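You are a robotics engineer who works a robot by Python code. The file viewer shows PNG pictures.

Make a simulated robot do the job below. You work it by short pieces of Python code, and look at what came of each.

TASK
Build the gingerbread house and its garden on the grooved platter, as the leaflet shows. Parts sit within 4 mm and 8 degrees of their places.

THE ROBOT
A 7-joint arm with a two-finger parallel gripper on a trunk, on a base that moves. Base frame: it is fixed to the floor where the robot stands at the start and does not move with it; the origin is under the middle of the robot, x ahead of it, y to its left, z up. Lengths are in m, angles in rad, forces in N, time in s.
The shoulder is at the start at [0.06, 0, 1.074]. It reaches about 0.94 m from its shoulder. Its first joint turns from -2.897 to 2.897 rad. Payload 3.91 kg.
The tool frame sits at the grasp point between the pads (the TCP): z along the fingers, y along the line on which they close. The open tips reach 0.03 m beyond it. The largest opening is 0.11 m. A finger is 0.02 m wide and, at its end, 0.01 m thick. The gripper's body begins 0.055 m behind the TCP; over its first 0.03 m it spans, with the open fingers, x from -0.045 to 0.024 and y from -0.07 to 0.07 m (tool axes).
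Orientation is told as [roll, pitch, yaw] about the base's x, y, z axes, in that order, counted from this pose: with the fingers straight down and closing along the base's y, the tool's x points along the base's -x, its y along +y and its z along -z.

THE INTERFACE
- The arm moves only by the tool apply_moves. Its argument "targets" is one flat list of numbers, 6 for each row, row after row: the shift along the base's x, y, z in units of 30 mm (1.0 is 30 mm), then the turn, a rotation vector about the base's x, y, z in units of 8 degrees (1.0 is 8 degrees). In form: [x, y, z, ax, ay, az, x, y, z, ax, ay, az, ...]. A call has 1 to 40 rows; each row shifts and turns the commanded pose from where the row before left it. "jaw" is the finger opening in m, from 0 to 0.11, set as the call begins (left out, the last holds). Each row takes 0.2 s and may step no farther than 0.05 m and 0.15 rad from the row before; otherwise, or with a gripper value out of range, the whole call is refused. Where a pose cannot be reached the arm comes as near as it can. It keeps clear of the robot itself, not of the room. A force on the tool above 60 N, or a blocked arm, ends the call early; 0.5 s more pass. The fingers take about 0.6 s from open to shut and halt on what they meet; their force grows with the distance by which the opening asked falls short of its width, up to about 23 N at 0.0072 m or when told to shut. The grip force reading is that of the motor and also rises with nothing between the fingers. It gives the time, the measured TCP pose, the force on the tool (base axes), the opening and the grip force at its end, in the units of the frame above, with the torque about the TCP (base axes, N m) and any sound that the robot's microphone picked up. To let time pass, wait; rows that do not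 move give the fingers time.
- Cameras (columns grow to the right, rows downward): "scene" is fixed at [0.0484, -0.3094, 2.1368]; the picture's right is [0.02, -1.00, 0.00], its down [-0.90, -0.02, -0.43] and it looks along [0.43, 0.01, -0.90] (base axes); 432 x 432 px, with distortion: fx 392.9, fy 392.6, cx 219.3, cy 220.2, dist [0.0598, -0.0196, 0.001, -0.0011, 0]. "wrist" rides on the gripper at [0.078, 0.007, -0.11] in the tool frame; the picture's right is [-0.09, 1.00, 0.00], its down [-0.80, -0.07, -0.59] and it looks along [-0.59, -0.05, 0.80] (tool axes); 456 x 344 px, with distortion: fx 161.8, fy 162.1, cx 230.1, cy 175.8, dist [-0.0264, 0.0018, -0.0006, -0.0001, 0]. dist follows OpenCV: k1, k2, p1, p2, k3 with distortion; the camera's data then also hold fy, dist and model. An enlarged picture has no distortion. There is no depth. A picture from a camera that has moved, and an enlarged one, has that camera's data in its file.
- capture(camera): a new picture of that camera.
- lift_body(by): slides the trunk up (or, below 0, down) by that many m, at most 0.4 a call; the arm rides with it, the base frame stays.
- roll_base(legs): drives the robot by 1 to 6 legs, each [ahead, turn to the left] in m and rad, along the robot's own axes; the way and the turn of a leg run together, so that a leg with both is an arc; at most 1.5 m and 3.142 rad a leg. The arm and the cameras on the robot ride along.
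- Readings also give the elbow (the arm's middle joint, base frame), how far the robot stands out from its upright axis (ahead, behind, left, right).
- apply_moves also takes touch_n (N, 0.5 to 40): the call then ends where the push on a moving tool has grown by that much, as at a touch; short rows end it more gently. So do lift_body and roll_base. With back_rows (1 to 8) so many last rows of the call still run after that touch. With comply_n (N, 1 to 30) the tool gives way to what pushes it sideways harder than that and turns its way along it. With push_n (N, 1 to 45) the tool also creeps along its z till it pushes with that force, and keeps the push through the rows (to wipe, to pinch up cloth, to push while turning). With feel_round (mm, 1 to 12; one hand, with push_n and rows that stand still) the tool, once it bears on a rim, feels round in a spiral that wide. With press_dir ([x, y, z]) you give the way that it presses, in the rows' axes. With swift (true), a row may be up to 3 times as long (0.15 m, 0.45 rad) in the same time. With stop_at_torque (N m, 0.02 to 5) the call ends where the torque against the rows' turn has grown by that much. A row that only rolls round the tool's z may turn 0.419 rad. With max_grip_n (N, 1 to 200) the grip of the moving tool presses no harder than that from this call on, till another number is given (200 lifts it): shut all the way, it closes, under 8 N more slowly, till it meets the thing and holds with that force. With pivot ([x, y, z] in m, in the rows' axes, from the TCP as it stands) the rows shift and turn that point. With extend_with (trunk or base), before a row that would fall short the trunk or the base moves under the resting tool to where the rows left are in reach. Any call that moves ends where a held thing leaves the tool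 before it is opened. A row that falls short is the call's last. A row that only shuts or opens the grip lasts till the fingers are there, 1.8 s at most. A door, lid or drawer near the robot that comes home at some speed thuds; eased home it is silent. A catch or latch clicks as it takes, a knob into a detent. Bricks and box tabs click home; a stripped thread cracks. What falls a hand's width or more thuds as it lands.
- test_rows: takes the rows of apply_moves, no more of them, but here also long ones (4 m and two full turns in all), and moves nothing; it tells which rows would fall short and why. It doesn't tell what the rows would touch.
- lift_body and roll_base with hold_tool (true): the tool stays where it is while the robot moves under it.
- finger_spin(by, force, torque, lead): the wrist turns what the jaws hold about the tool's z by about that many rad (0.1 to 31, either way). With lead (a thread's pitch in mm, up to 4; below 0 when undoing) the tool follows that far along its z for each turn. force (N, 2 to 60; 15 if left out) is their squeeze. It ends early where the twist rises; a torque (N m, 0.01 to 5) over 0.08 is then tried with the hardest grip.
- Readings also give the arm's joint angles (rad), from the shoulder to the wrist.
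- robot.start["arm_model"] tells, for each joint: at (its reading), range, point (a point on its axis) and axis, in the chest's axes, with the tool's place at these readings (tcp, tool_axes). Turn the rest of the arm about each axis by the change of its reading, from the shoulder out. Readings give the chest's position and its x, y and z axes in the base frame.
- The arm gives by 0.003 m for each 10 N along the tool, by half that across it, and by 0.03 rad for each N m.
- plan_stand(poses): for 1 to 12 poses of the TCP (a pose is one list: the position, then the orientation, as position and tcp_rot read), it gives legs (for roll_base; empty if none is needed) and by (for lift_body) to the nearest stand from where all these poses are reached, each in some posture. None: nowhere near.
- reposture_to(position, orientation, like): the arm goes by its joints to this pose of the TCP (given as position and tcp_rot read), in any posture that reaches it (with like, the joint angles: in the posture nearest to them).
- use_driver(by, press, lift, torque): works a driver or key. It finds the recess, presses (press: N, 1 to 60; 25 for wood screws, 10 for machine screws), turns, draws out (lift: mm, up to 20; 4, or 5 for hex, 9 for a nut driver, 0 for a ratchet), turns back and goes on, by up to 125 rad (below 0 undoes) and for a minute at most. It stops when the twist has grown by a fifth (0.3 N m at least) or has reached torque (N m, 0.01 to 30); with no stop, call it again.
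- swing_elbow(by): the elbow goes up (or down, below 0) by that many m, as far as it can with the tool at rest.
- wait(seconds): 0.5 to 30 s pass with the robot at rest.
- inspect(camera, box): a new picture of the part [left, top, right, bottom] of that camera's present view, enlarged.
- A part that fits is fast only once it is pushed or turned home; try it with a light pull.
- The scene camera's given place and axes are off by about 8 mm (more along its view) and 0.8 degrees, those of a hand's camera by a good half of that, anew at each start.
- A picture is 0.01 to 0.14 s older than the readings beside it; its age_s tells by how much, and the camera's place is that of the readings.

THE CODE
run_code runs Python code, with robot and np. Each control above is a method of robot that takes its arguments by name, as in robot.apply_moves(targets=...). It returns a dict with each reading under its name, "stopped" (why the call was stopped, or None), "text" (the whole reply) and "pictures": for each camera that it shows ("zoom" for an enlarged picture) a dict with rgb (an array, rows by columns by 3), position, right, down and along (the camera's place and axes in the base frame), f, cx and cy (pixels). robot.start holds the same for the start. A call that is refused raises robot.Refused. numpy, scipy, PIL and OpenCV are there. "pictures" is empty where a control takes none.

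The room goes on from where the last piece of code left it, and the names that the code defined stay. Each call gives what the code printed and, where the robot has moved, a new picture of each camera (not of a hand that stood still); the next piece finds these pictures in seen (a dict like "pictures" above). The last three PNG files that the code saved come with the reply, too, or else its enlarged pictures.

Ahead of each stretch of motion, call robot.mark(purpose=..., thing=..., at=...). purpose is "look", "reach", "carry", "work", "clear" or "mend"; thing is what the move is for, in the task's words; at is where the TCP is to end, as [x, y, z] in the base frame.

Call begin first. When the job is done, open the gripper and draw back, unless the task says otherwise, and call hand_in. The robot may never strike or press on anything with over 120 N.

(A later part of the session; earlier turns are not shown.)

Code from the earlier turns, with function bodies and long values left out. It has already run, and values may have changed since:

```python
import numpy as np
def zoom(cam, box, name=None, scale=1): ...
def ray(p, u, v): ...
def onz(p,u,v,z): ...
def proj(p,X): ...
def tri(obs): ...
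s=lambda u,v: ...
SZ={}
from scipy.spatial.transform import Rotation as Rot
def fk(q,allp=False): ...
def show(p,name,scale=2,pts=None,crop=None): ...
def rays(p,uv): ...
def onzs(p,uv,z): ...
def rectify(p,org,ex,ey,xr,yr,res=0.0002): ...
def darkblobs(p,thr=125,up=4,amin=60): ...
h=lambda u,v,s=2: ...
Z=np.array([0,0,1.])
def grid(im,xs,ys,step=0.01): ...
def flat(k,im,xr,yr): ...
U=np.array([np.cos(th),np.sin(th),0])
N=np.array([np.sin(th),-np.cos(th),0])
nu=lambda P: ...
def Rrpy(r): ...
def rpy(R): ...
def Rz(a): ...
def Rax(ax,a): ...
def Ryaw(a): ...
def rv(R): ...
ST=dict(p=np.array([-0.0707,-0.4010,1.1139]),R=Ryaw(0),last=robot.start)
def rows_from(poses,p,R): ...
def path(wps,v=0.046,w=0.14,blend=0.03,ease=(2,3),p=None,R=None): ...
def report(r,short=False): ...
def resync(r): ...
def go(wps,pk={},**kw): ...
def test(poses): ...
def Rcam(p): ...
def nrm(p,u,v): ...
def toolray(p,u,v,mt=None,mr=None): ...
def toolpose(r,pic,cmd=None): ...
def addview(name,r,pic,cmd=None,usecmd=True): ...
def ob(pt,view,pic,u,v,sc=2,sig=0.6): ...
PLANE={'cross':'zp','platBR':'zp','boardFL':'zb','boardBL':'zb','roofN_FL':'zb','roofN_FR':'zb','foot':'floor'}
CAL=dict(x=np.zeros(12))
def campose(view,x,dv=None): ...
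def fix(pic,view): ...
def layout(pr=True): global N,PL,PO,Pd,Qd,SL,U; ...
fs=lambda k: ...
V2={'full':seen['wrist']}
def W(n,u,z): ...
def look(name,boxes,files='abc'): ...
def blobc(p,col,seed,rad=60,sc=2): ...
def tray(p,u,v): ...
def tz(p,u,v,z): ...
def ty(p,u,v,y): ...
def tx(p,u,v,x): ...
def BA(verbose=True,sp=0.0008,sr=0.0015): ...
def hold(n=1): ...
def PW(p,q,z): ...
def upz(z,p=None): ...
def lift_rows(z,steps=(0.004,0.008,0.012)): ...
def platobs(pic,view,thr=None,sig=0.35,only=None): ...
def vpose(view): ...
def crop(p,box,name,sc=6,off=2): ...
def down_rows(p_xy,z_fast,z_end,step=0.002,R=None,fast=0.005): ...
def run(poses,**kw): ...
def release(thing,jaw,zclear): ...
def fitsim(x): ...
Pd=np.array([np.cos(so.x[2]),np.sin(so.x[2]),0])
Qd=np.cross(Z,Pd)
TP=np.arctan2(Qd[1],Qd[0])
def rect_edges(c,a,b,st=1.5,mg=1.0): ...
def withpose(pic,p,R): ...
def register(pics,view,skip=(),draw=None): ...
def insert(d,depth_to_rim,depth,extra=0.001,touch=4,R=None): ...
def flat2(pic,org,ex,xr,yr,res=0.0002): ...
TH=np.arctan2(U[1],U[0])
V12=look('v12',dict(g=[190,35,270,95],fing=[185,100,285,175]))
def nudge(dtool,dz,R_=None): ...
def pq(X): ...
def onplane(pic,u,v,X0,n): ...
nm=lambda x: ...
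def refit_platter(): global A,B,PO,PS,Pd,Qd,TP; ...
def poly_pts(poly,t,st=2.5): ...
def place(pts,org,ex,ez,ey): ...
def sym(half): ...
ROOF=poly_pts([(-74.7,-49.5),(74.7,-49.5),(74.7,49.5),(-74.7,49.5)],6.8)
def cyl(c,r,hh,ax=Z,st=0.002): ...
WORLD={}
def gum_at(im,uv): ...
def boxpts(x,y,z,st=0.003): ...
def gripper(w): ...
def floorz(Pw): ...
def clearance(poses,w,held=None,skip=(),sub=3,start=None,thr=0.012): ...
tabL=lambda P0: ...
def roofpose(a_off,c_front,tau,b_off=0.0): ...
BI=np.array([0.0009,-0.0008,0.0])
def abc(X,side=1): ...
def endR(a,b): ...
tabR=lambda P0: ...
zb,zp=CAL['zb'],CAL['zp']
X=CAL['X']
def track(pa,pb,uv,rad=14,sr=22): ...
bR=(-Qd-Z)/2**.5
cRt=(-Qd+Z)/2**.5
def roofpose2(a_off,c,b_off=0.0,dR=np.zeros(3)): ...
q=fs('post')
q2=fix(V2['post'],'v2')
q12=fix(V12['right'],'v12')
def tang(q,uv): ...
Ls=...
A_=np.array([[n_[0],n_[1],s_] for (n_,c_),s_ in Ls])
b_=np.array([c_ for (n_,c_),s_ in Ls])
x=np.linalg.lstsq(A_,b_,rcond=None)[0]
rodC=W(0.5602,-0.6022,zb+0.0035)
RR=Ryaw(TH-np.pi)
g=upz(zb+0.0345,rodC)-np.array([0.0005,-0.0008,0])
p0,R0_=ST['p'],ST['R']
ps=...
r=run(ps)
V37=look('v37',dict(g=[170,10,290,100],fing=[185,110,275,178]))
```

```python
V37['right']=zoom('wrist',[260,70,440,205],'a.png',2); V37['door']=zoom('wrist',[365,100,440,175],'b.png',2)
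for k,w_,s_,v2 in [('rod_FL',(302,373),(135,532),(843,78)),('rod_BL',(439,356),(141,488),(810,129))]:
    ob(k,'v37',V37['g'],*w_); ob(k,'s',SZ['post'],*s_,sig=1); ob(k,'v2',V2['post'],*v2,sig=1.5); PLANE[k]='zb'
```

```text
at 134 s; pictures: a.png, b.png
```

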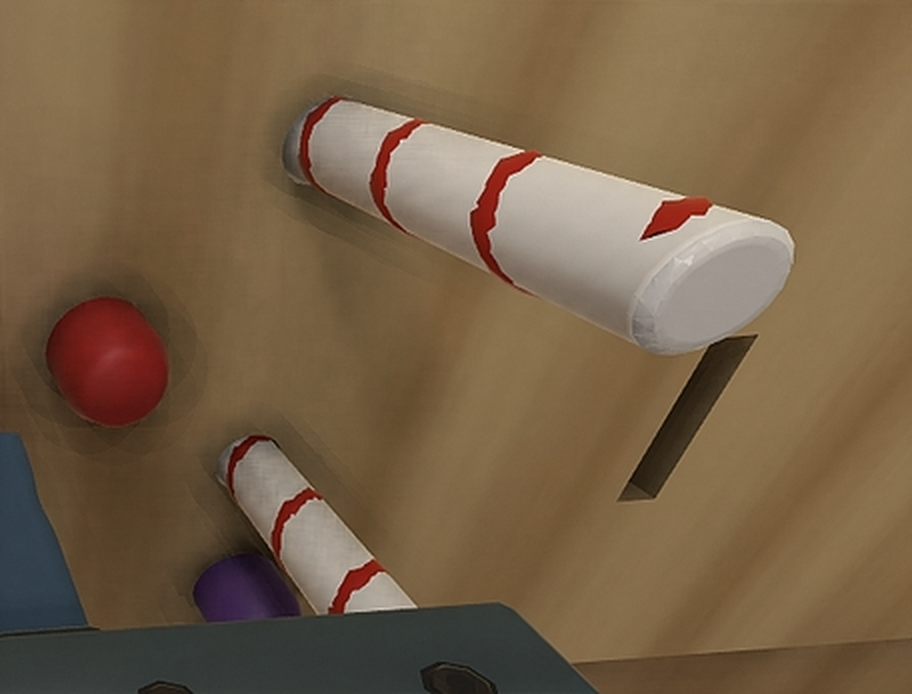

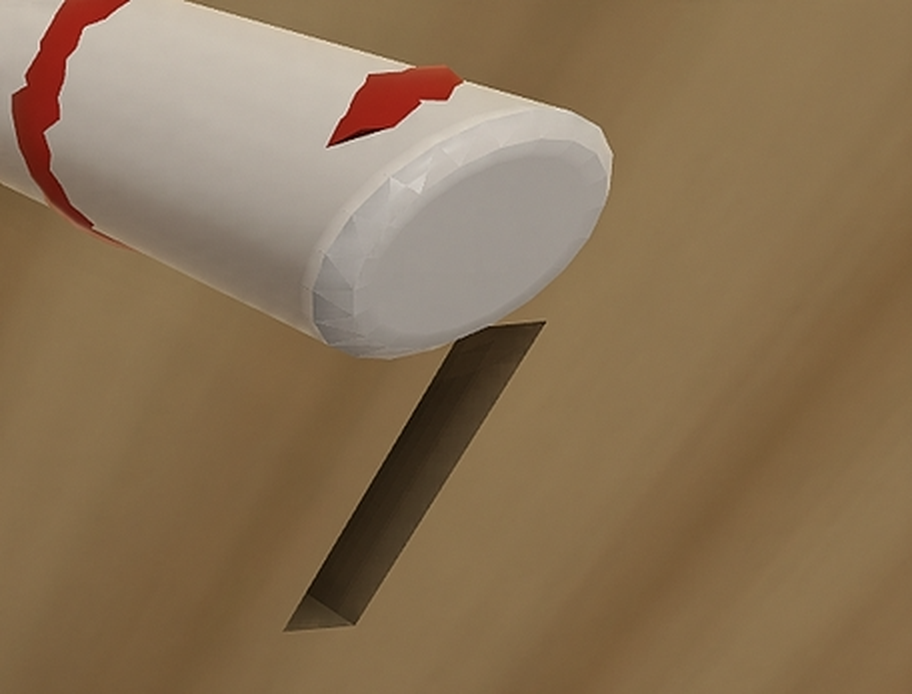

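```python
ob('door_BL','v37',V37['door'],546,321); ob('door_FR','v37',V37['door'],283,631); ob('door_BR','v37',V37['door'],356,625); ob('post1top','v37',V37['door'],477,240,sig=3)
import io,contextlib
def BAq():
    buf=io.StringIO()
    with contextlib.redirect_stdout(buf): BA(False); layout(False); refit_platter()
    L=buf.getvalue().split('\n'); print('\n'.join([L[0]]+[l for l in L if l.startswith('  res') or l.startswith('platter')]))
    global zb,zp,X; zb,zp,X=CAL['zb'],CAL['zp'],CAL['X']
BAq()
p37,R37=vpose('v37'); print(p37-ST['p'],'tips over board',p37[2]-0.0305-zb)
zt=p37[2]-zb-0.0035
print('rod',tz(V37['g'],315,398,zt),tz(V37['g'],446,383,zt),'end',tz(V37['g'],378,377,zt),tz(V37['fing'],395,500,zt),tz(V37['fing'],527,490,zt))
dz=(p37[2]-0.0305-zb)-0.0007
r=run([(ST['p']-Z*dz*0.6,ST['R']),(ST['p']-Z*dz,ST['R'])],touch_n=3)
r=run(hold(1),jaw=0.0)
V38=look('v38',dict(g=[170,10,290,100],fing=[185,110,275,178],door=[365,100,440,175]))
```

```text
cost 34.3 n 187 scene [-1.  -3.1  6.5 10.8 -5.7 -7.7] wrist [-0.9  1.4 11.8 -8.8  5.5  7.4] sd [0.2 0.4 0.5 0.9 0.9 0.8] zp zb [0.8749 0.8651] [0.0007 0.0006] fing [-0.37  0.43  0.83]
platter [ 0.7821  0.023  -0.6085  1.0001] 0.00012005063585562858
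[ 0.0004  0.001  -0.0001] tips over board 0.003992878675101674
rod [ 0.0674 -0.006   0.031 ] [0.0674 0.0059 0.031 ] end [ 0.0684 -0.0001  0.031 ] [-0.0096 -0.0061  0.031 ] [-0.0097  0.0064  0.031 ]
t 134.7 stop: None | pos [ 0.3843 -0.7256  0.8968] err mm [0.1 0.6 0.4] rot err mrad [ -2.   1. -11.] F [-0.2, -0.4, 1.2] T [0.0, 0.03, 0.02] w 0.0225 0.1
    joint angles: [0.501, 0.878, -0.539, 1.901, 0.792, 0.588, 0.014] | joints allow a turn about the tool's z of: [3.316, -4.538] | chest position: [0.142, -0.2632, 1.1591]
t 135.3 stop: None | pos [ 0.3844 -0.7257  0.8966] err mm [0.2 0.5 0.2] rot err mrad [ -2.   1. -11.] F [-0.8, -0.1, 0.2] T [0.03, 0.0, 0.01] w 0.0108 23.3
    mean force: [-0.3, -0.14, -0.13] | joint angles: [0.501, 0.878, -0.539, 1.901, 0.792, 0.588, 0.014] | joints allow a turn about the tool's z of: [3.316, -4.538] | chest position: [0.1419, -0.2632, 1.1591]
read [0.2 0.5 0.2] [ -1.9   0.5 -10.8]
fk [-0.3  1.  -0.9] [-0.5 -0.1 -7.6]
cam [-0.1  2.4 -1.3] [-3.5 -0.7 -9.1]
cmd [0. 0. 0.] [0. 0. 0.]
at 135 s; pictures: scene, wrist, a.png, b.png, c.png
```

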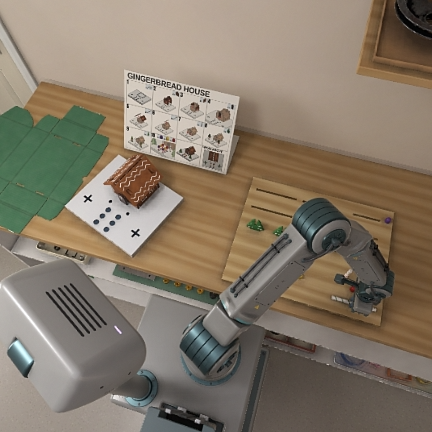

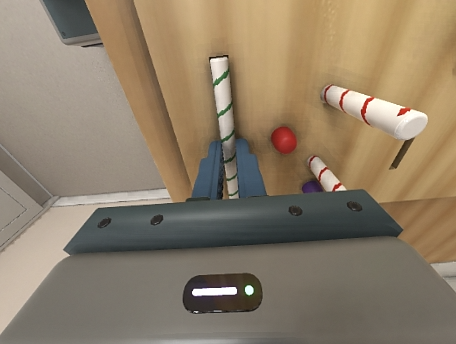

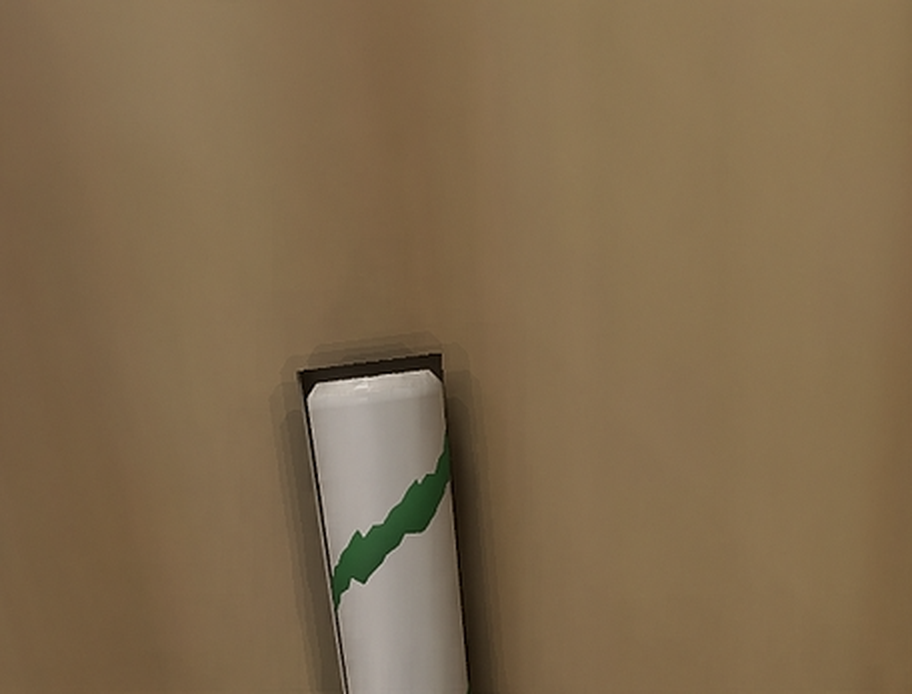

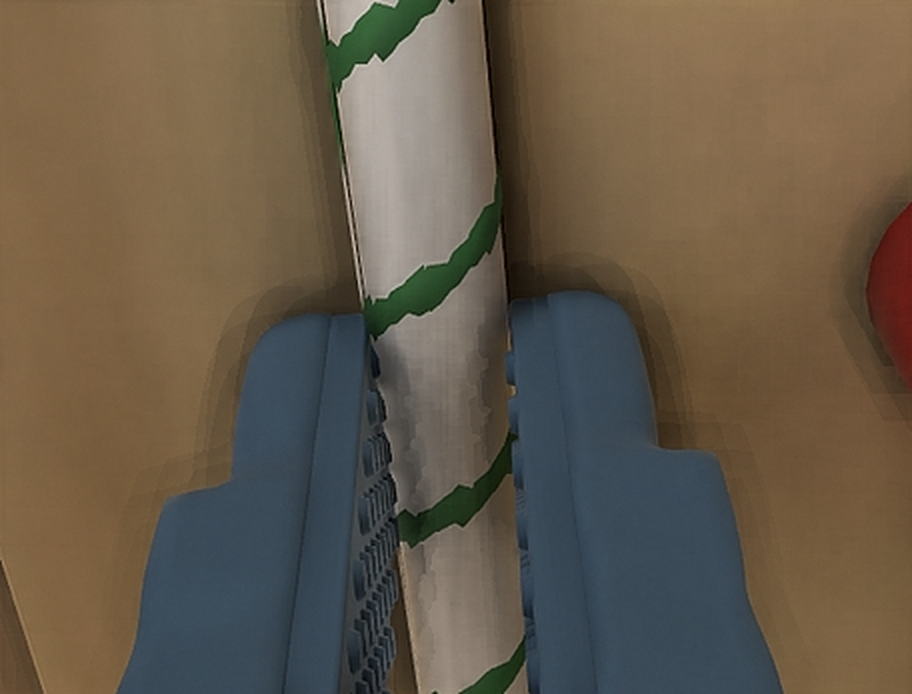

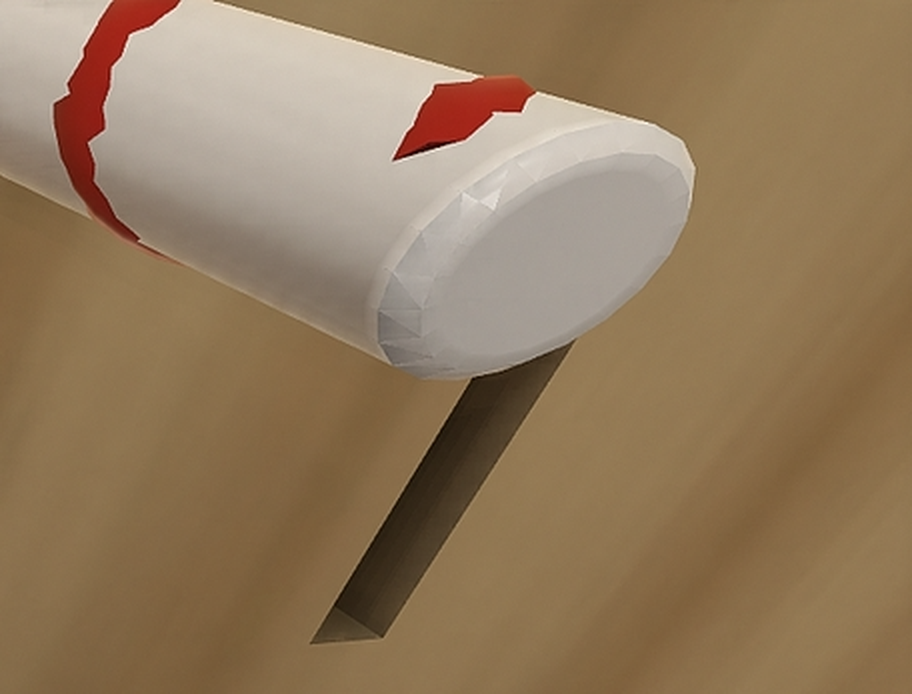

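```python
del WORLD['rod']
rc=np.array([-0.0016,0,0.0277]); heldr=cyl(rc-[0.07,0,0],0.006,0.14,np.array([1.,0,0]))
RF=Ryaw(TP-np.pi/2)
tgt=PW(0,0,zp+0.140)-RF@rc-BI
robot.mark(purpose='carry',thing='ridge candy',at=list(tgt-Z*0.005))
l=lift_rows(0,(0.004,0.01))
ps=l+path([(W(0.57,-0.585,1.01),RR),(W(0.68,-0.2,1.075),Ryaw(TH-np.pi+0.6)),(upz(1.085,tgt)-Qd*0.02,RF),(upz(1.06,tgt),RF),(tgt,RF)],p=l[-1][0],R=l[-1][1],ease=(2,5),blend=0.015,v=0.042)
t=test(ps); cl=clearance(ps[2:],0.011,heldr,start=ps[1])
if 'every row is in reach' in t['text'] and min(v[0] for v in cl.values())>0.003:
    r=run(ps)
    V39=look('v39',dict(g=[160,10,300,115],wide=[40,0,420,210]),files='a')
    p,R=register([V39['wide']],'v39',draw='b.png',skip=('gR','gF','wR','wL','door'))
    print('rod ends',pq(p+R@(rc+[.07,0,0])),pq(p+R@(rc-[.07,0,0])))
    SZ['h12']=zoom('scene',[100,140,172,212],'c.png',2)
```

```text
every row is in reach
rows 27 | clearance mm (row): held-roofL 4.3 (26), fing-roofR 5.6 (26), fing-roofL 10.2 (26), held-roofR 13.7 (25), held-floor 16.1 (0), fing-floor 19.8 (0), fing-red2 20.2 (0)
t 141.5 stop: None | pos [0.7809 0.0249 1.0412] err mm [ 1.   0.2 -1.4] rot err mrad [ -6.  -1. -11.] F [-0.2, -0.1, 0.8] T [0.0, 0.02, 0.02] w 0.0108 22.5
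    joint angles: [-0.935, 0.939, -0.382, 1.108, 0.332, 1.152, 0.92] | joints allow a turn about the tool's z of: [2.269, -4.363] | chest position: [0.1421, -0.2628, 1.1592]
read [ 1.   0.2 -1.4] [ -5.6  -1.  -10.5]
fk [ 0.6  0.  -2. ] [ -3.3  -1.  -10.5]
cam [ 1.2  0.2 -0.9] [ -4.9  -4.3 -11.3]
cmd [0. 0. 0.] [0. 0. 0.]
reg n 168 med res mm 0.112 dx [ 1.    0.46  1.03  0.23 -0.   -0.45 -0.16] | actual-cmd [ 1.95  0.59 -0.43] [ -4.4  -2.1 -11.2]
rod ends [-69.82   2.44 139.28] [ 70.17   0.87 139.87]
at 142 s; pictures: scene, wrist, a.png, b.png, c.png
```

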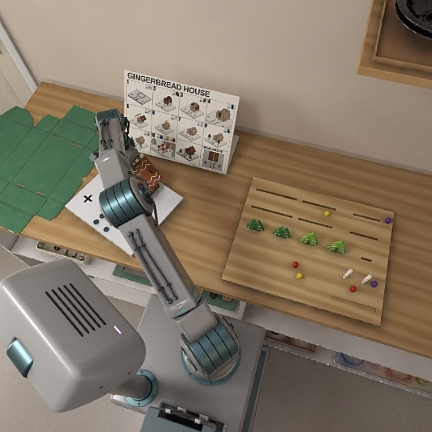

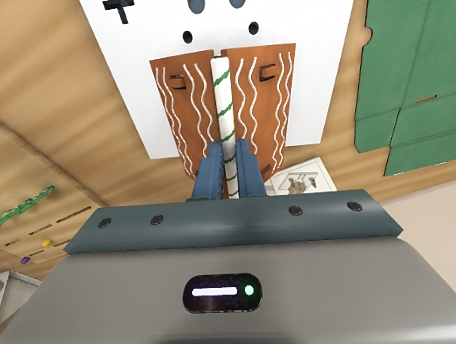

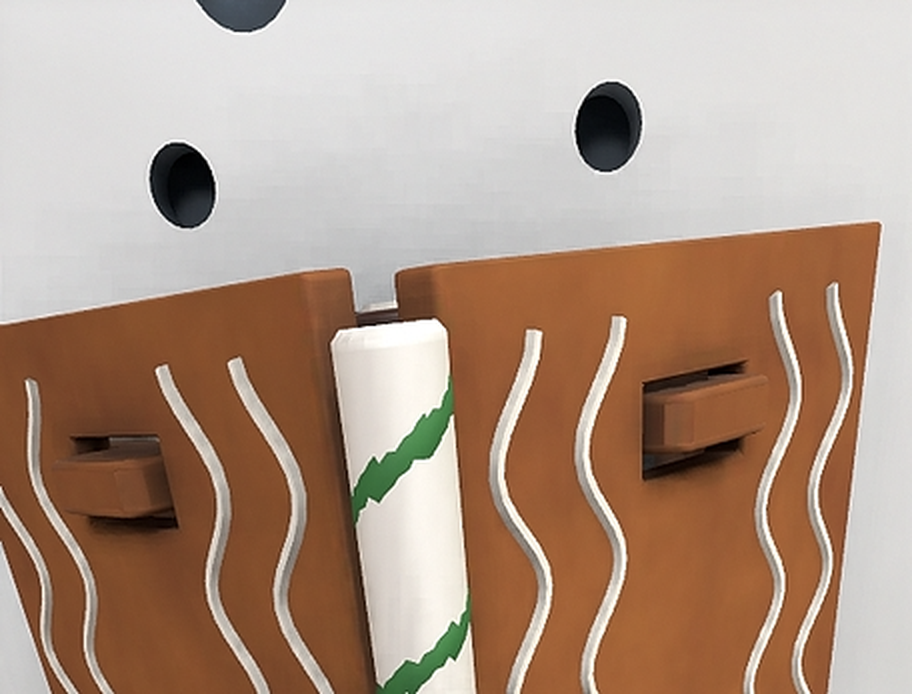

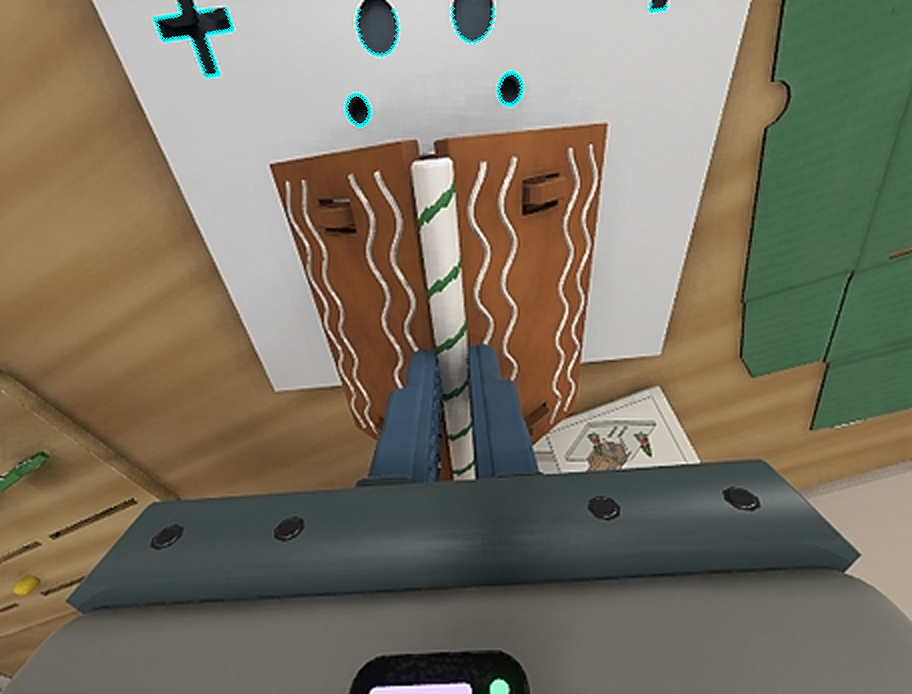

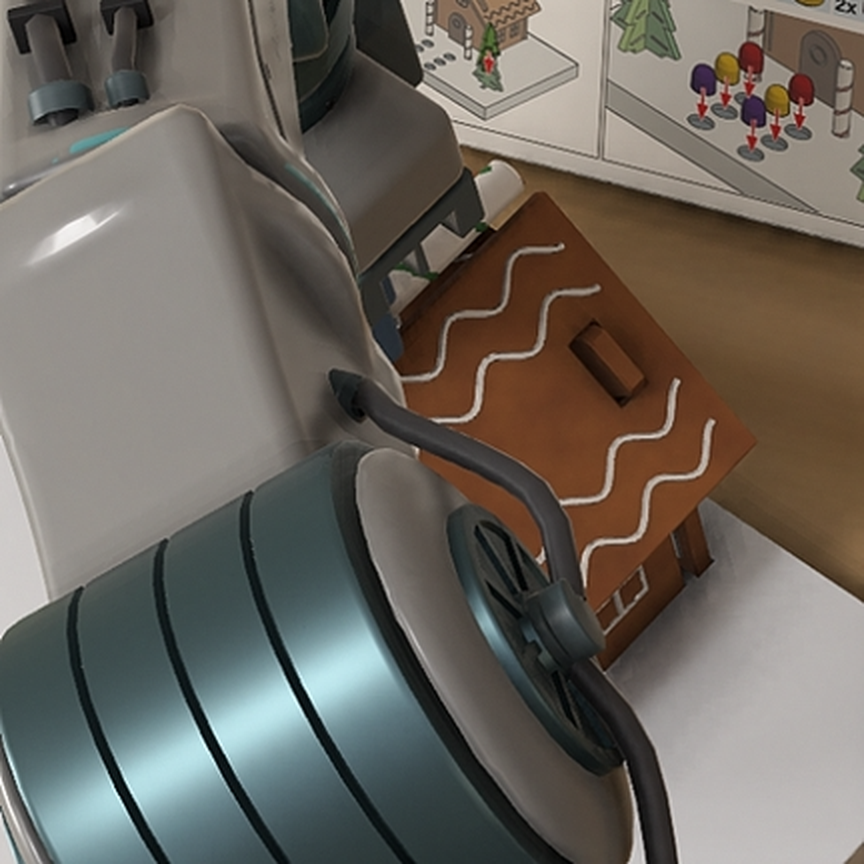

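```python
q=withpose(V39['g'],p,R)
vs=[pq(onz(q,*h(*uv),zp+hh)) for uv,hh in [((351,275),.127),((396,275),.127),((303,272),.1315),((436,266),.1315)]]; print(vs)
print('rod end',pq(onz(q,*h(331,343),zp+.1393)),pq(onz(q,*h(447,335),zp+.1393)))
Qv=np.mean([v[1] for v in vs])
d=-Qd*(0.0024-Qv/1000-0.0008)*0.85
R2=Rz(0.009)@ST['R']; p0=ST['p']
ps=[(p0+d*0.7-Z*0.001,R2),(p0+d-Z*0.002,R2),(p0+d-Z*0.0033,R2),(p0+d-Z*0.0045,R2)]
r=run(ps,touch_n=2)
V40=look('v40',dict(g=[160,10,300,115],wide=[40,0,420,210],fing=[185,110,275,178]),files='a')
p,R=register([V40['wide']],'v40',skip=('gR','gF','wR','wL','door'))
print('rod ends',pq(p+R@(rc+[.07,0,0])),pq(p+R@(rc-[.07,0,0]))); show(V40['fing'],'b.png')
```

```text
[array([-74.56,  -1.61, 127.  ]), array([-74.06,   3.25, 127.  ]), array([-75.2 ,  -6.26, 131.5 ]), array([-74.27,   7.7 , 131.5 ])]
rod end [-69.04  -3.66 139.3 ] [-68.49   8.24 139.3 ]
t 142.8 stop: None | pos [0.7804 0.0246 1.0377] err mm [ 0.9  0.5 -0.4] rot err mrad [ -5.  -0. -12.] F [-0.4, -0.1, -0.7] T [-0.01, -0.02, 0.0] w 0.0108 23.2
    joint angles: [-0.935, 0.937, -0.379, 1.119, 0.332, 1.141, 0.911] | joints allow a turn about the tool's z of: [2.269, -4.363] | chest position: [0.1421, -0.2629, 1.1592]
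read [ 0.9  0.5 -0.4] [ -5.   -0.2 -11.5]
fk [ 0.   0.1 -0. ] [ -1.3  -2.1 -12. ]
cam [ 1.4  0.8 -0. ] [ -4.3  -1.4 -10.4]
cmd [0. 0. 0.] [0. 0. 0.]
reg n 160 med res mm 0.089 dx [ 1.14  0.01  0.86  0.03  0.   -0.25 -0.16] | actual-cmd [1.91 0.48 0.7 ] [ -3.5  -1.2 -11.5]
rod ends [-69.82   1.04 136.  ] [ 70.18   0.68 136.42]
at 143 s; pictures: scene, wrist, a.png, b.png
```

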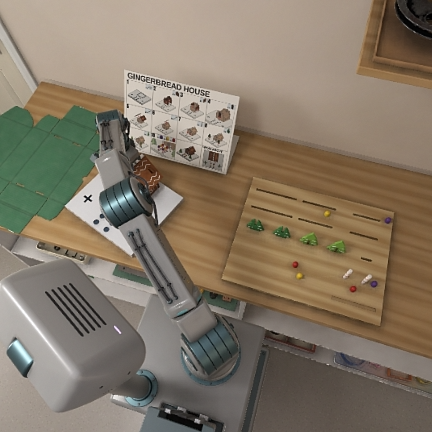

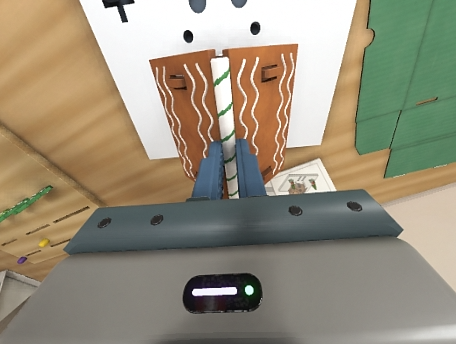

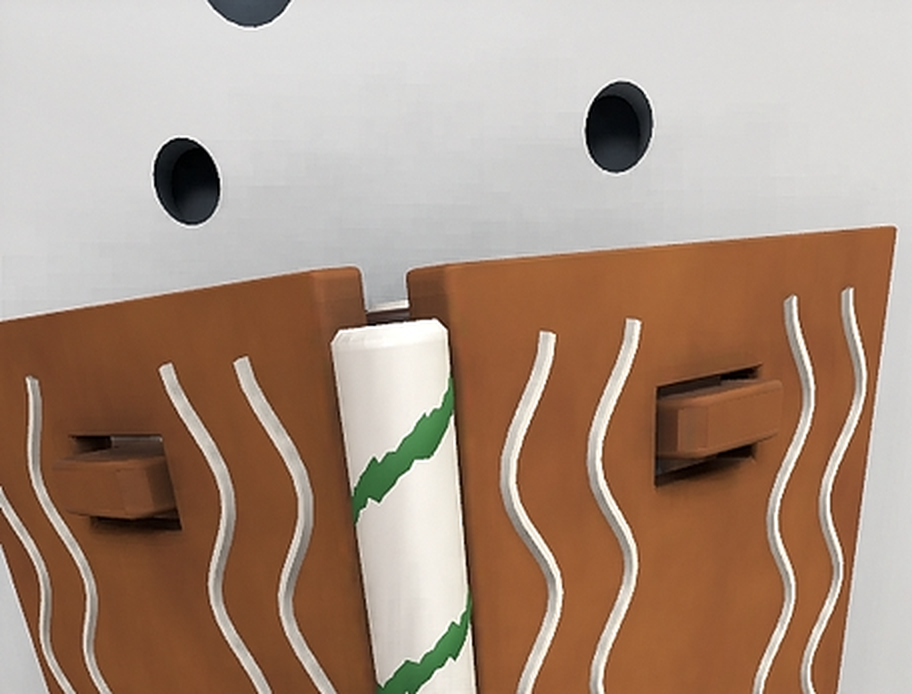

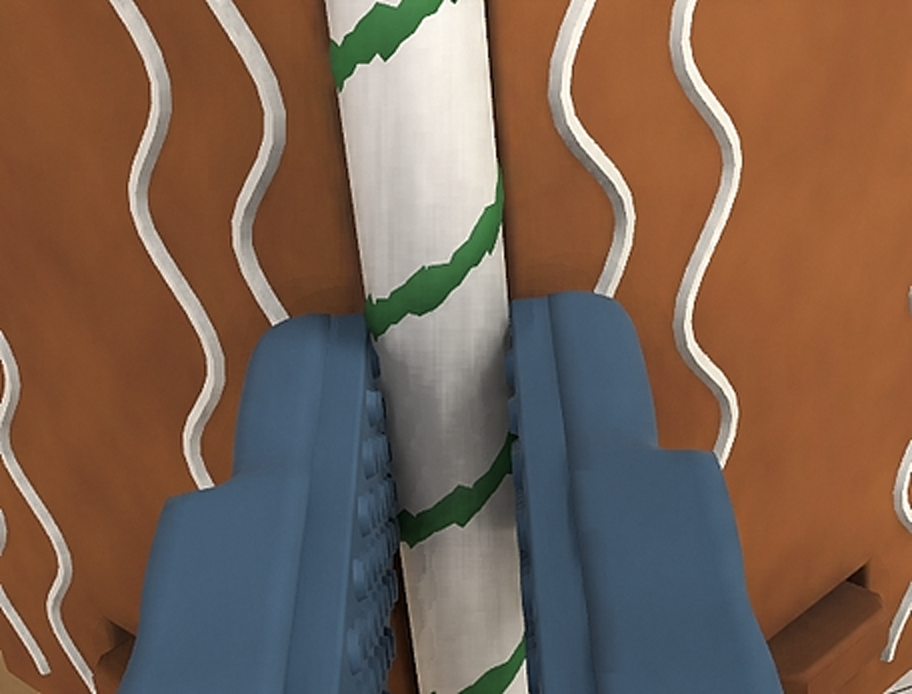

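```python
r=run([(ST['p']-Z*0.0008,ST['R']),(ST['p']-Z*0.0016,ST['R'])],touch_n=2)
release('ridge candy',0.026,1.09)
WORLD['rod']=cyl(PW(-0.07,0.0005,zp+0.134),0.006,0.14,Pd)
def leanR(d,lam): 
    z=-np.cos(lam)*Z+np.sin(lam)*d; x=np.cos(lam)*d+np.sin(lam)*Z; return np.stack([x,np.cross(z,x),z],1)
LP=np.radians(18); RPp=leanR(-U,LP); RPq=leanR(Pd,LP)
ptop=np.array([0.004,0,0.005]); upT=np.array([np.sin(LP),0,-np.cos(LP)])
heldp=cyl(ptop-upT*0.0805,0.006,0.0805,upT)
for sg in (1,-1):
    fin=PW(-0.095,sg*0.042,zp+0.0645)-RPq@ptop
    clearance([(fin,RPq)],0.024,heldp,start=(fin+Z*0.04,RPq),skip=('post1','post2'))
g=X['post1top']-RPp@ptop-np.array([0.0005,-0.0005,0]); print(nu(X['post1top']))
ps=path([(upz(1.085),ST['R']),(W(0.70,-0.1,1.08),Ryaw(TP-np.pi/2+0.95)),(upz(1.01,g)+U*0.015,RPp),(g,RPp)],ease=(2,4),blend=0.015,v=0.045)
t=test(ps); cl=clearance(ps,0.026)
V41=look('v41',dict(g=[160,10,300,115]),files='a')
```

```text
t 143.9 stop: stopped in row 2: the force on the tool changed by as much as was asked; the commanded pose now lies on the row's line, as far along as the tool got | pos [0.7806 0.0248 1.0375] err mm [ 1.1  0.7 -0.4] rot err mrad [ -5.  -0. -12.] F [-0.5, -1.3, 2.2] T [-0.04, 0.0, -0.02] w 0.0108 22.7
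t 144.4 stop: None | pos [0.7794 0.024  1.0379] err mm [-0.1 -0.1 -0. ] rot err mrad [ -5.  -0. -12.] F [-0.9, 0.3, 0.3] T [0.0, 0.02, 0.02] w 0.0258 0.0
    mean force: [-0.17, -0.13, 0.75] | joint angles: [-0.934, 0.939, -0.379, 1.119, 0.33, 1.141, 0.909] | joints allow a turn about the tool's z of: [2.269, -4.363] | chest position: [0.1421, -0.2628, 1.1591]
rows 1 | clearance mm (row): held-floor -16.0 (0), fing-roofL 8.2 (0), fing-door 10.7 (0), held-roofL 15.7 (0), body-roofR 19.4 (0)
rows 1 | clearance mm (row): held-floor -16.0 (0), fing-roofR 6.4 (0), fing-door 10.7 (0), held-roofR 13.9 (0), body-roofR 19.4 (0)
[ 0.6394 -0.5618  0.9348]
every row is in reach
rows 24 | clearance mm (row): fing-post1 6.3 (23), fing-rod 6.4 (0)
read [-0.1 -0.1 -0. ] [ -5.   -0.2 -11.5]
fk [ 0.3 -0.9 -1.2] [ -4.3  -1.1 -10.1]
cam [1.5 0.7 0. ] [ -4.5  -3.3 -10.7]
cmd [0. 0. 0.] [0. 0. 0.]
at 144 s; pictures: scene, wrist, a.png
```

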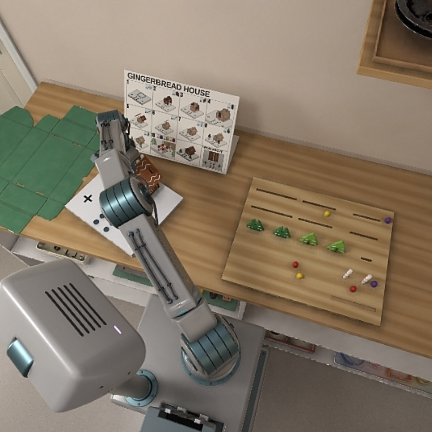

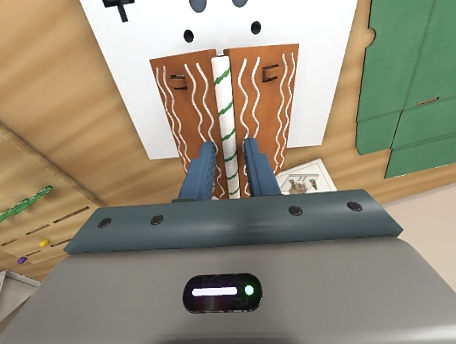

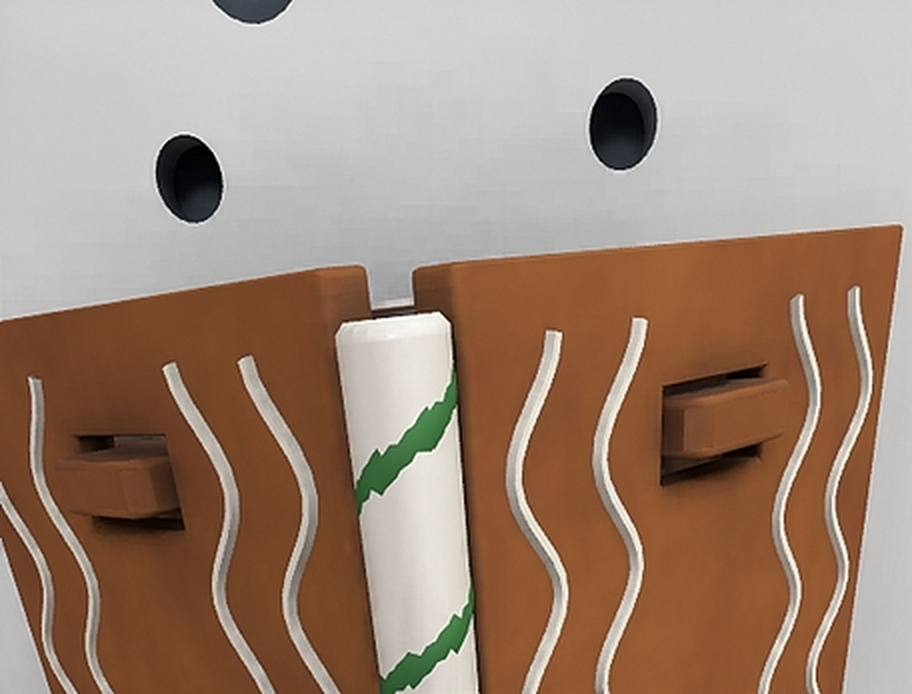

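```python
robot.mark(purpose='reach',thing='candy post',at=list(g))
r=run(ps)
V42=look('v42',dict(g=[185,95,275,190],wide=[100,0,380,210]))
SZ['h13']=zoom('scene',[100,140,172,212],'c.png',2)
```

```text
t 149.6 stop: None | pos [ 0.4723 -0.7036  0.9353] err mm [-0.1 -0.7 -3. ] rot err mrad [ 1. -4. -9.] F [-0.4, 0.3, -0.1] T [0.03, -0.06, -0.01] w 0.0258 0.1
    joint angles: [0.431, 0.717, -0.26, 1.972, -0.291, 0.297, -1.902] | joints allow a turn about the tool's z of: [6.109, -1.745] | chest position: [0.1427, -0.2626, 1.1609]
read [-0.1 -0.7 -3. ] [ 1.1 -4.2 -8.8]
fk [ 1.4 -1.4 -0.9] [-0.2 -4.8 -8.9]
cam [ 1.5 -1.1 -1.9] [ 3.1 -3.8 -6.7]
cmd [0. 0. 0.] [0. 0. 0.]
at 150 s; pictures: scene, wrist, a.png, b.png, c.png
```

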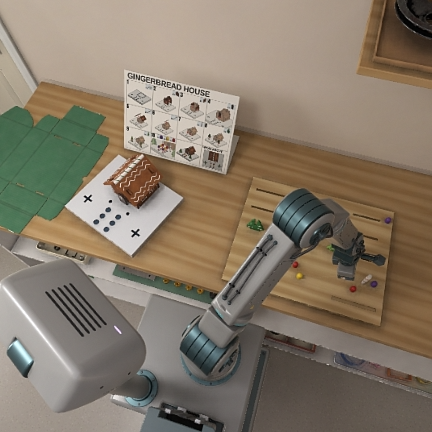

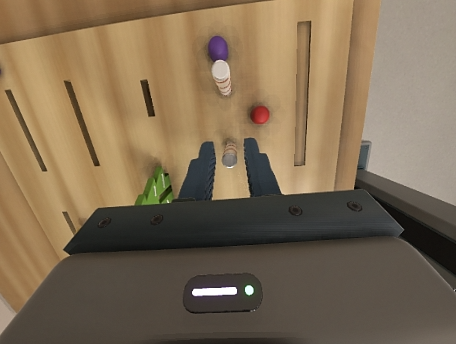

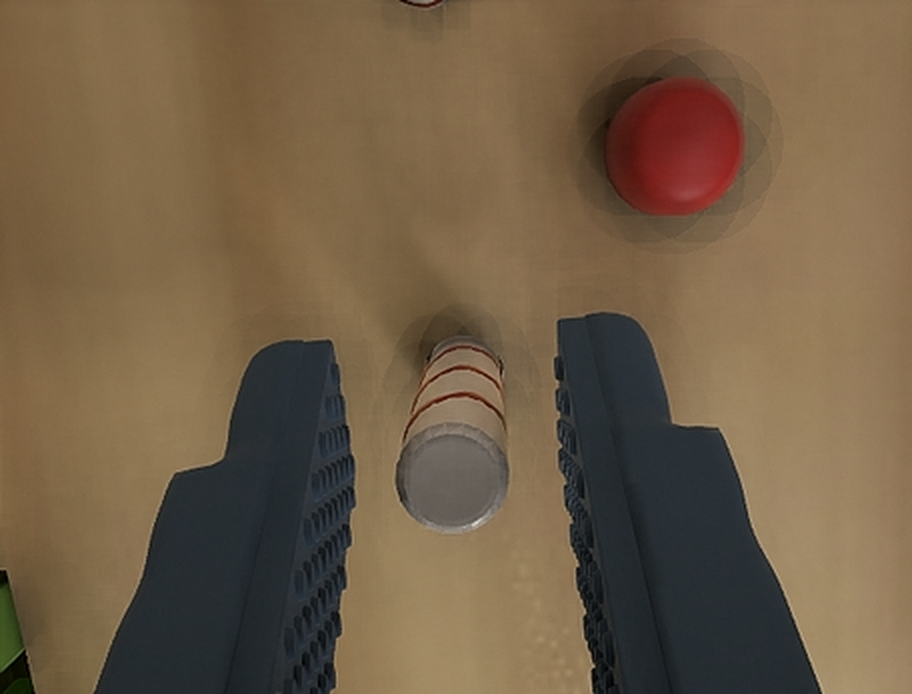

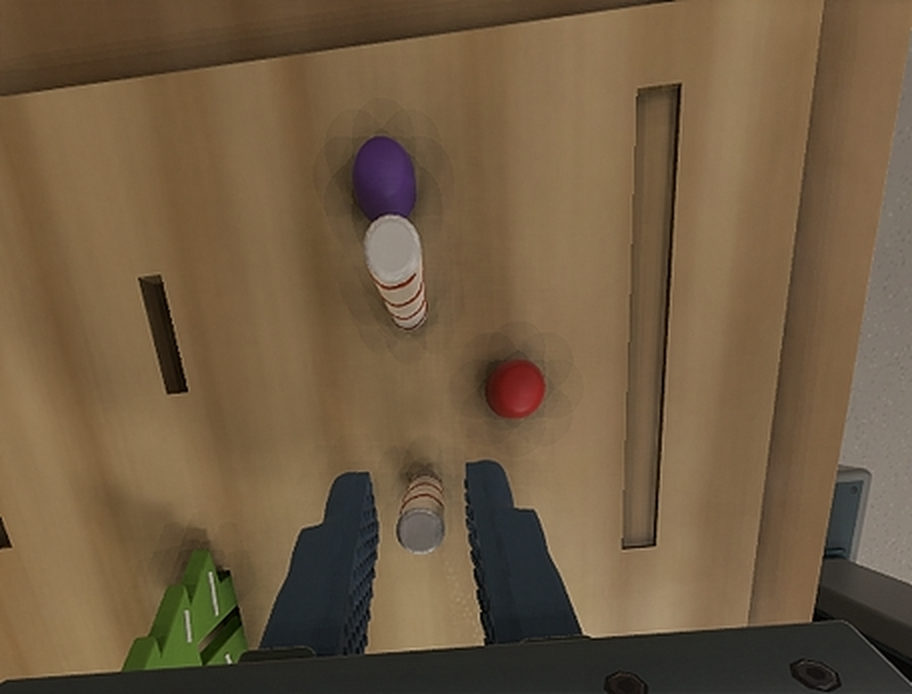

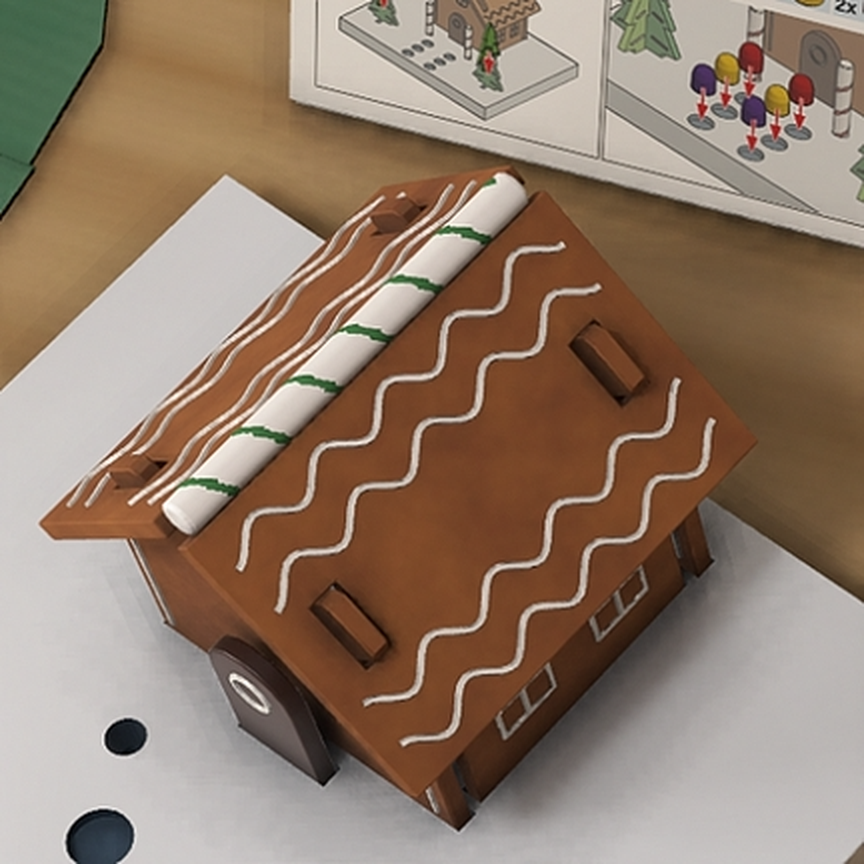

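```python
for k,uv in [('door_BR',(139,278)),('door_FR',(161,275)),('door_BL',(167,394)),('door_FL',(187,392)),('rod_BL',(622,549)),('rod_FL',(656,547))]: ob(k,'v42',V42['wide'],*uv)
ob('post2top','v42',V42['wide'],392,248,sig=1); ob('post1top','v42',V42['g'],452,481,sig=1.5)
r=run(hold(1),jaw=0.0)
V43=look('v43',dict(g=[200,125,260,175]),files='a')
BAq(); p42,R42=vpose('v42'); print(p42-ST['p'],rv(R42@ST['R'].T))
print('top',R42.T@(X['post1top']-p42),'up',R42.T@Z,X['post1top'][2]-zb)
```

```text
t 150.1 stop: None | pos [ 0.4735 -0.7051  0.9372] err mm [ 1.1 -2.2 -1.1] rot err mrad [ 1. -4. -9.] F [-0.6, 0.8, 1.4] T [-0.02, 0.01, 0.03] w 0.0109 23.1
    mean force: [-0.03, 0.26, 0.74] | joint angles: [0.431, 0.717, -0.26, 1.972, -0.291, 0.298, -1.902] | joints allow a turn about the tool's z of: [6.109, -1.745] | chest position: [0.1425, -0.2623, 1.161]
read [ 1.1 -2.2 -1.1] [ 1.1 -4.2 -8.8]
fk [ 1.1 -1.  -0.6] [ 0.1 -4.2 -9.2]
cam [ 2.1 -0.3 -1.8] [ 0.9 -3.2 -8.6]
cmd [0. 0. 0.] [0. 0. 0.]
cost 36.6 n 195 scene [-0.8 -2.9  6.3 10.9 -5.8 -7.7] wrist [-0.9  1.5 11.7 -8.5  5.5  7.3] sd [0.2 0.4 0.4 0.9 0.9 0.8] zp zb [0.875  0.8651] [0.0007 0.0006] fing [-0.37  0.32  0.82]
platter [ 0.7821  0.023  -0.6084  1.0003] 0.0001222198931783991
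[ 0.001  -0.0005 -0.0016] [ 0.0011 -0.0041 -0.0079]
top [0.0047 0.0004 0.0035] up [ 0.307  -0.0036 -0.9517] 0.06963914292525208
at 150 s; pictures: scene, wrist, a.png
```

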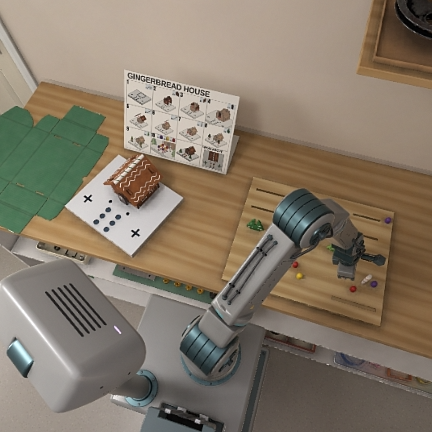

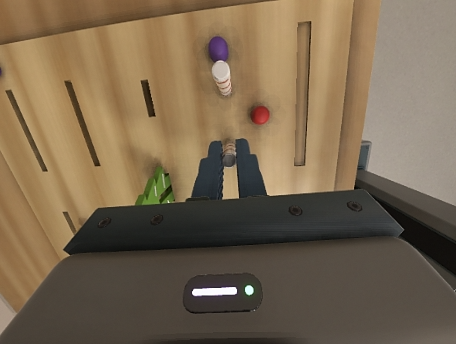

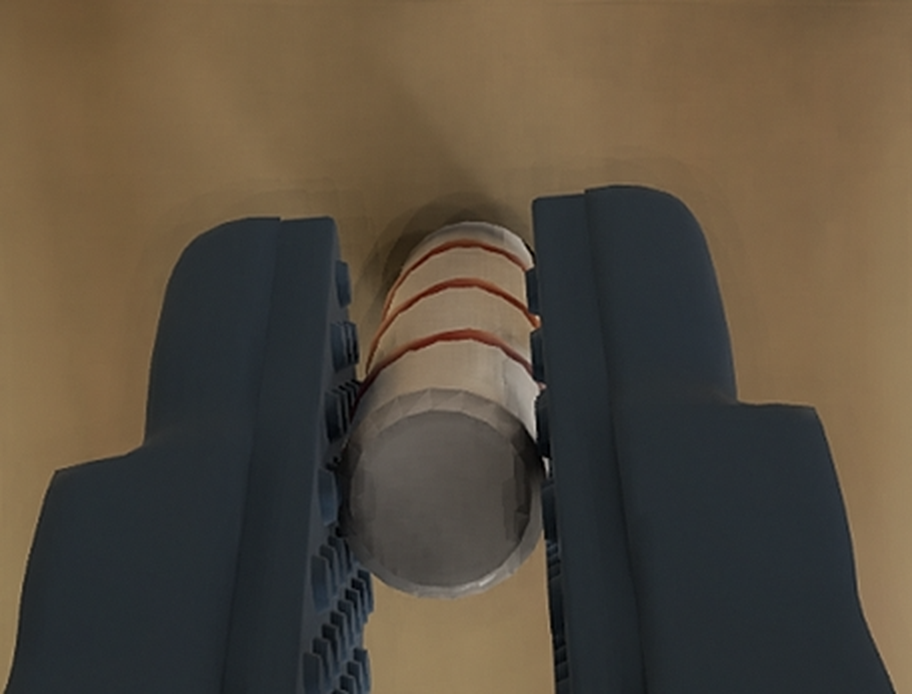

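```python
del WORLD['post1']
def post_carry(top,up,sg,ustart):
    global pb,heldp,tgt
    pb=top-up*0.0805; heldp=cyl(pb,0.006,0.0805,up)
    tgt=PW(-0.095,sg*0.042,zp+0.0045)-RPq@pb-BI
    l=lift_rows(0)
    ps=l+path([(W(0.645,ustart+0.04,1.05),RPp),(W(0.67,-0.15,1.06),Rz(0.55)@RPp),(tgt-Pd*0.03-Qd*0.07+Z*0.06,RPq),(tgt-Pd*0.004+Z*0.018,RPq),(tgt,RPq)],p=l[-1][0],R=l[-1][1],ease=(1,5),blend=0.015,v=0.044)
    t=test(ps); cl=clearance(ps[3:],0.011,heldp,start=ps[2])
    return ps,('every row is in reach' in t['text'] and min(v[0] for v in cl.values())>0.0035)
up=np.array([0.307,0,-0.9517]); top=np.array([0.0047,0.0002,0.0035])
ps,ok=post_carry(top,up,1,-0.56)
if ok:
    robot.mark(purpose='carry',thing='candy post',at=list(tgt-Z*0.0205))
    r=run(ps)
    V44=look('v44',dict(g=[200,115,260,165],wide=[130,40,400,210]),files='a')
    p,R=register([V44['wide']],'v44',draw='b.png',skip=('gR','gF','wR','wL','door'))
    print('post bottom',pq(p+R@pb),'tilt',np.round([(R@up)@Pd,(R@up)@Qd],4))
```

```text
every row is in reach
rows 26 | clearance mm (row): held-floor 4.5 (25), fing-roofL 11.2 (25), held-roofL 17.2 (25), held-roofR 19.8 (19)
t 156.3 stop: None | pos [0.7256 0.1178 0.9634] err mm [2.9 1.8 1.6] rot err mrad [ 7. -6. -8.] F [-0.3, -1.3, 0.3] T [-0.04, -0.02, 0.02] w 0.0109 22.8
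    joint angles: [-0.899, 0.99, 0.183, 1.241, -0.586, 0.925, -1.428] | joints allow a turn about the tool's z of: [5.236, -1.745] | chest position: [0.1424, -0.2632, 1.1606]
read [2.9 1.8 1.6] [ 7.3 -6.2 -8. ]
fk [ 1.8 -0.2  0.7] [  6.9  -5.4 -10.3]
cam [4.3 1.1 1.3] [  7.3  -5.8 -10.4]
cmd [0. 0. 0.] [0. 0. 0.]
reg n 270 med res mm 0.076 dx [-1.21  0.28 -0.28  0.25 -0.09 -0.26 -0.18] | actual-cmd [1.79 1.19 0.92] [ 7.4 -5.9 -9.8]
post bottom [-95.35  44.86   5.43] tilt [-0.0028 -0.0094]
at 156 s; pictures: scene, wrist, a.png, b.png
```

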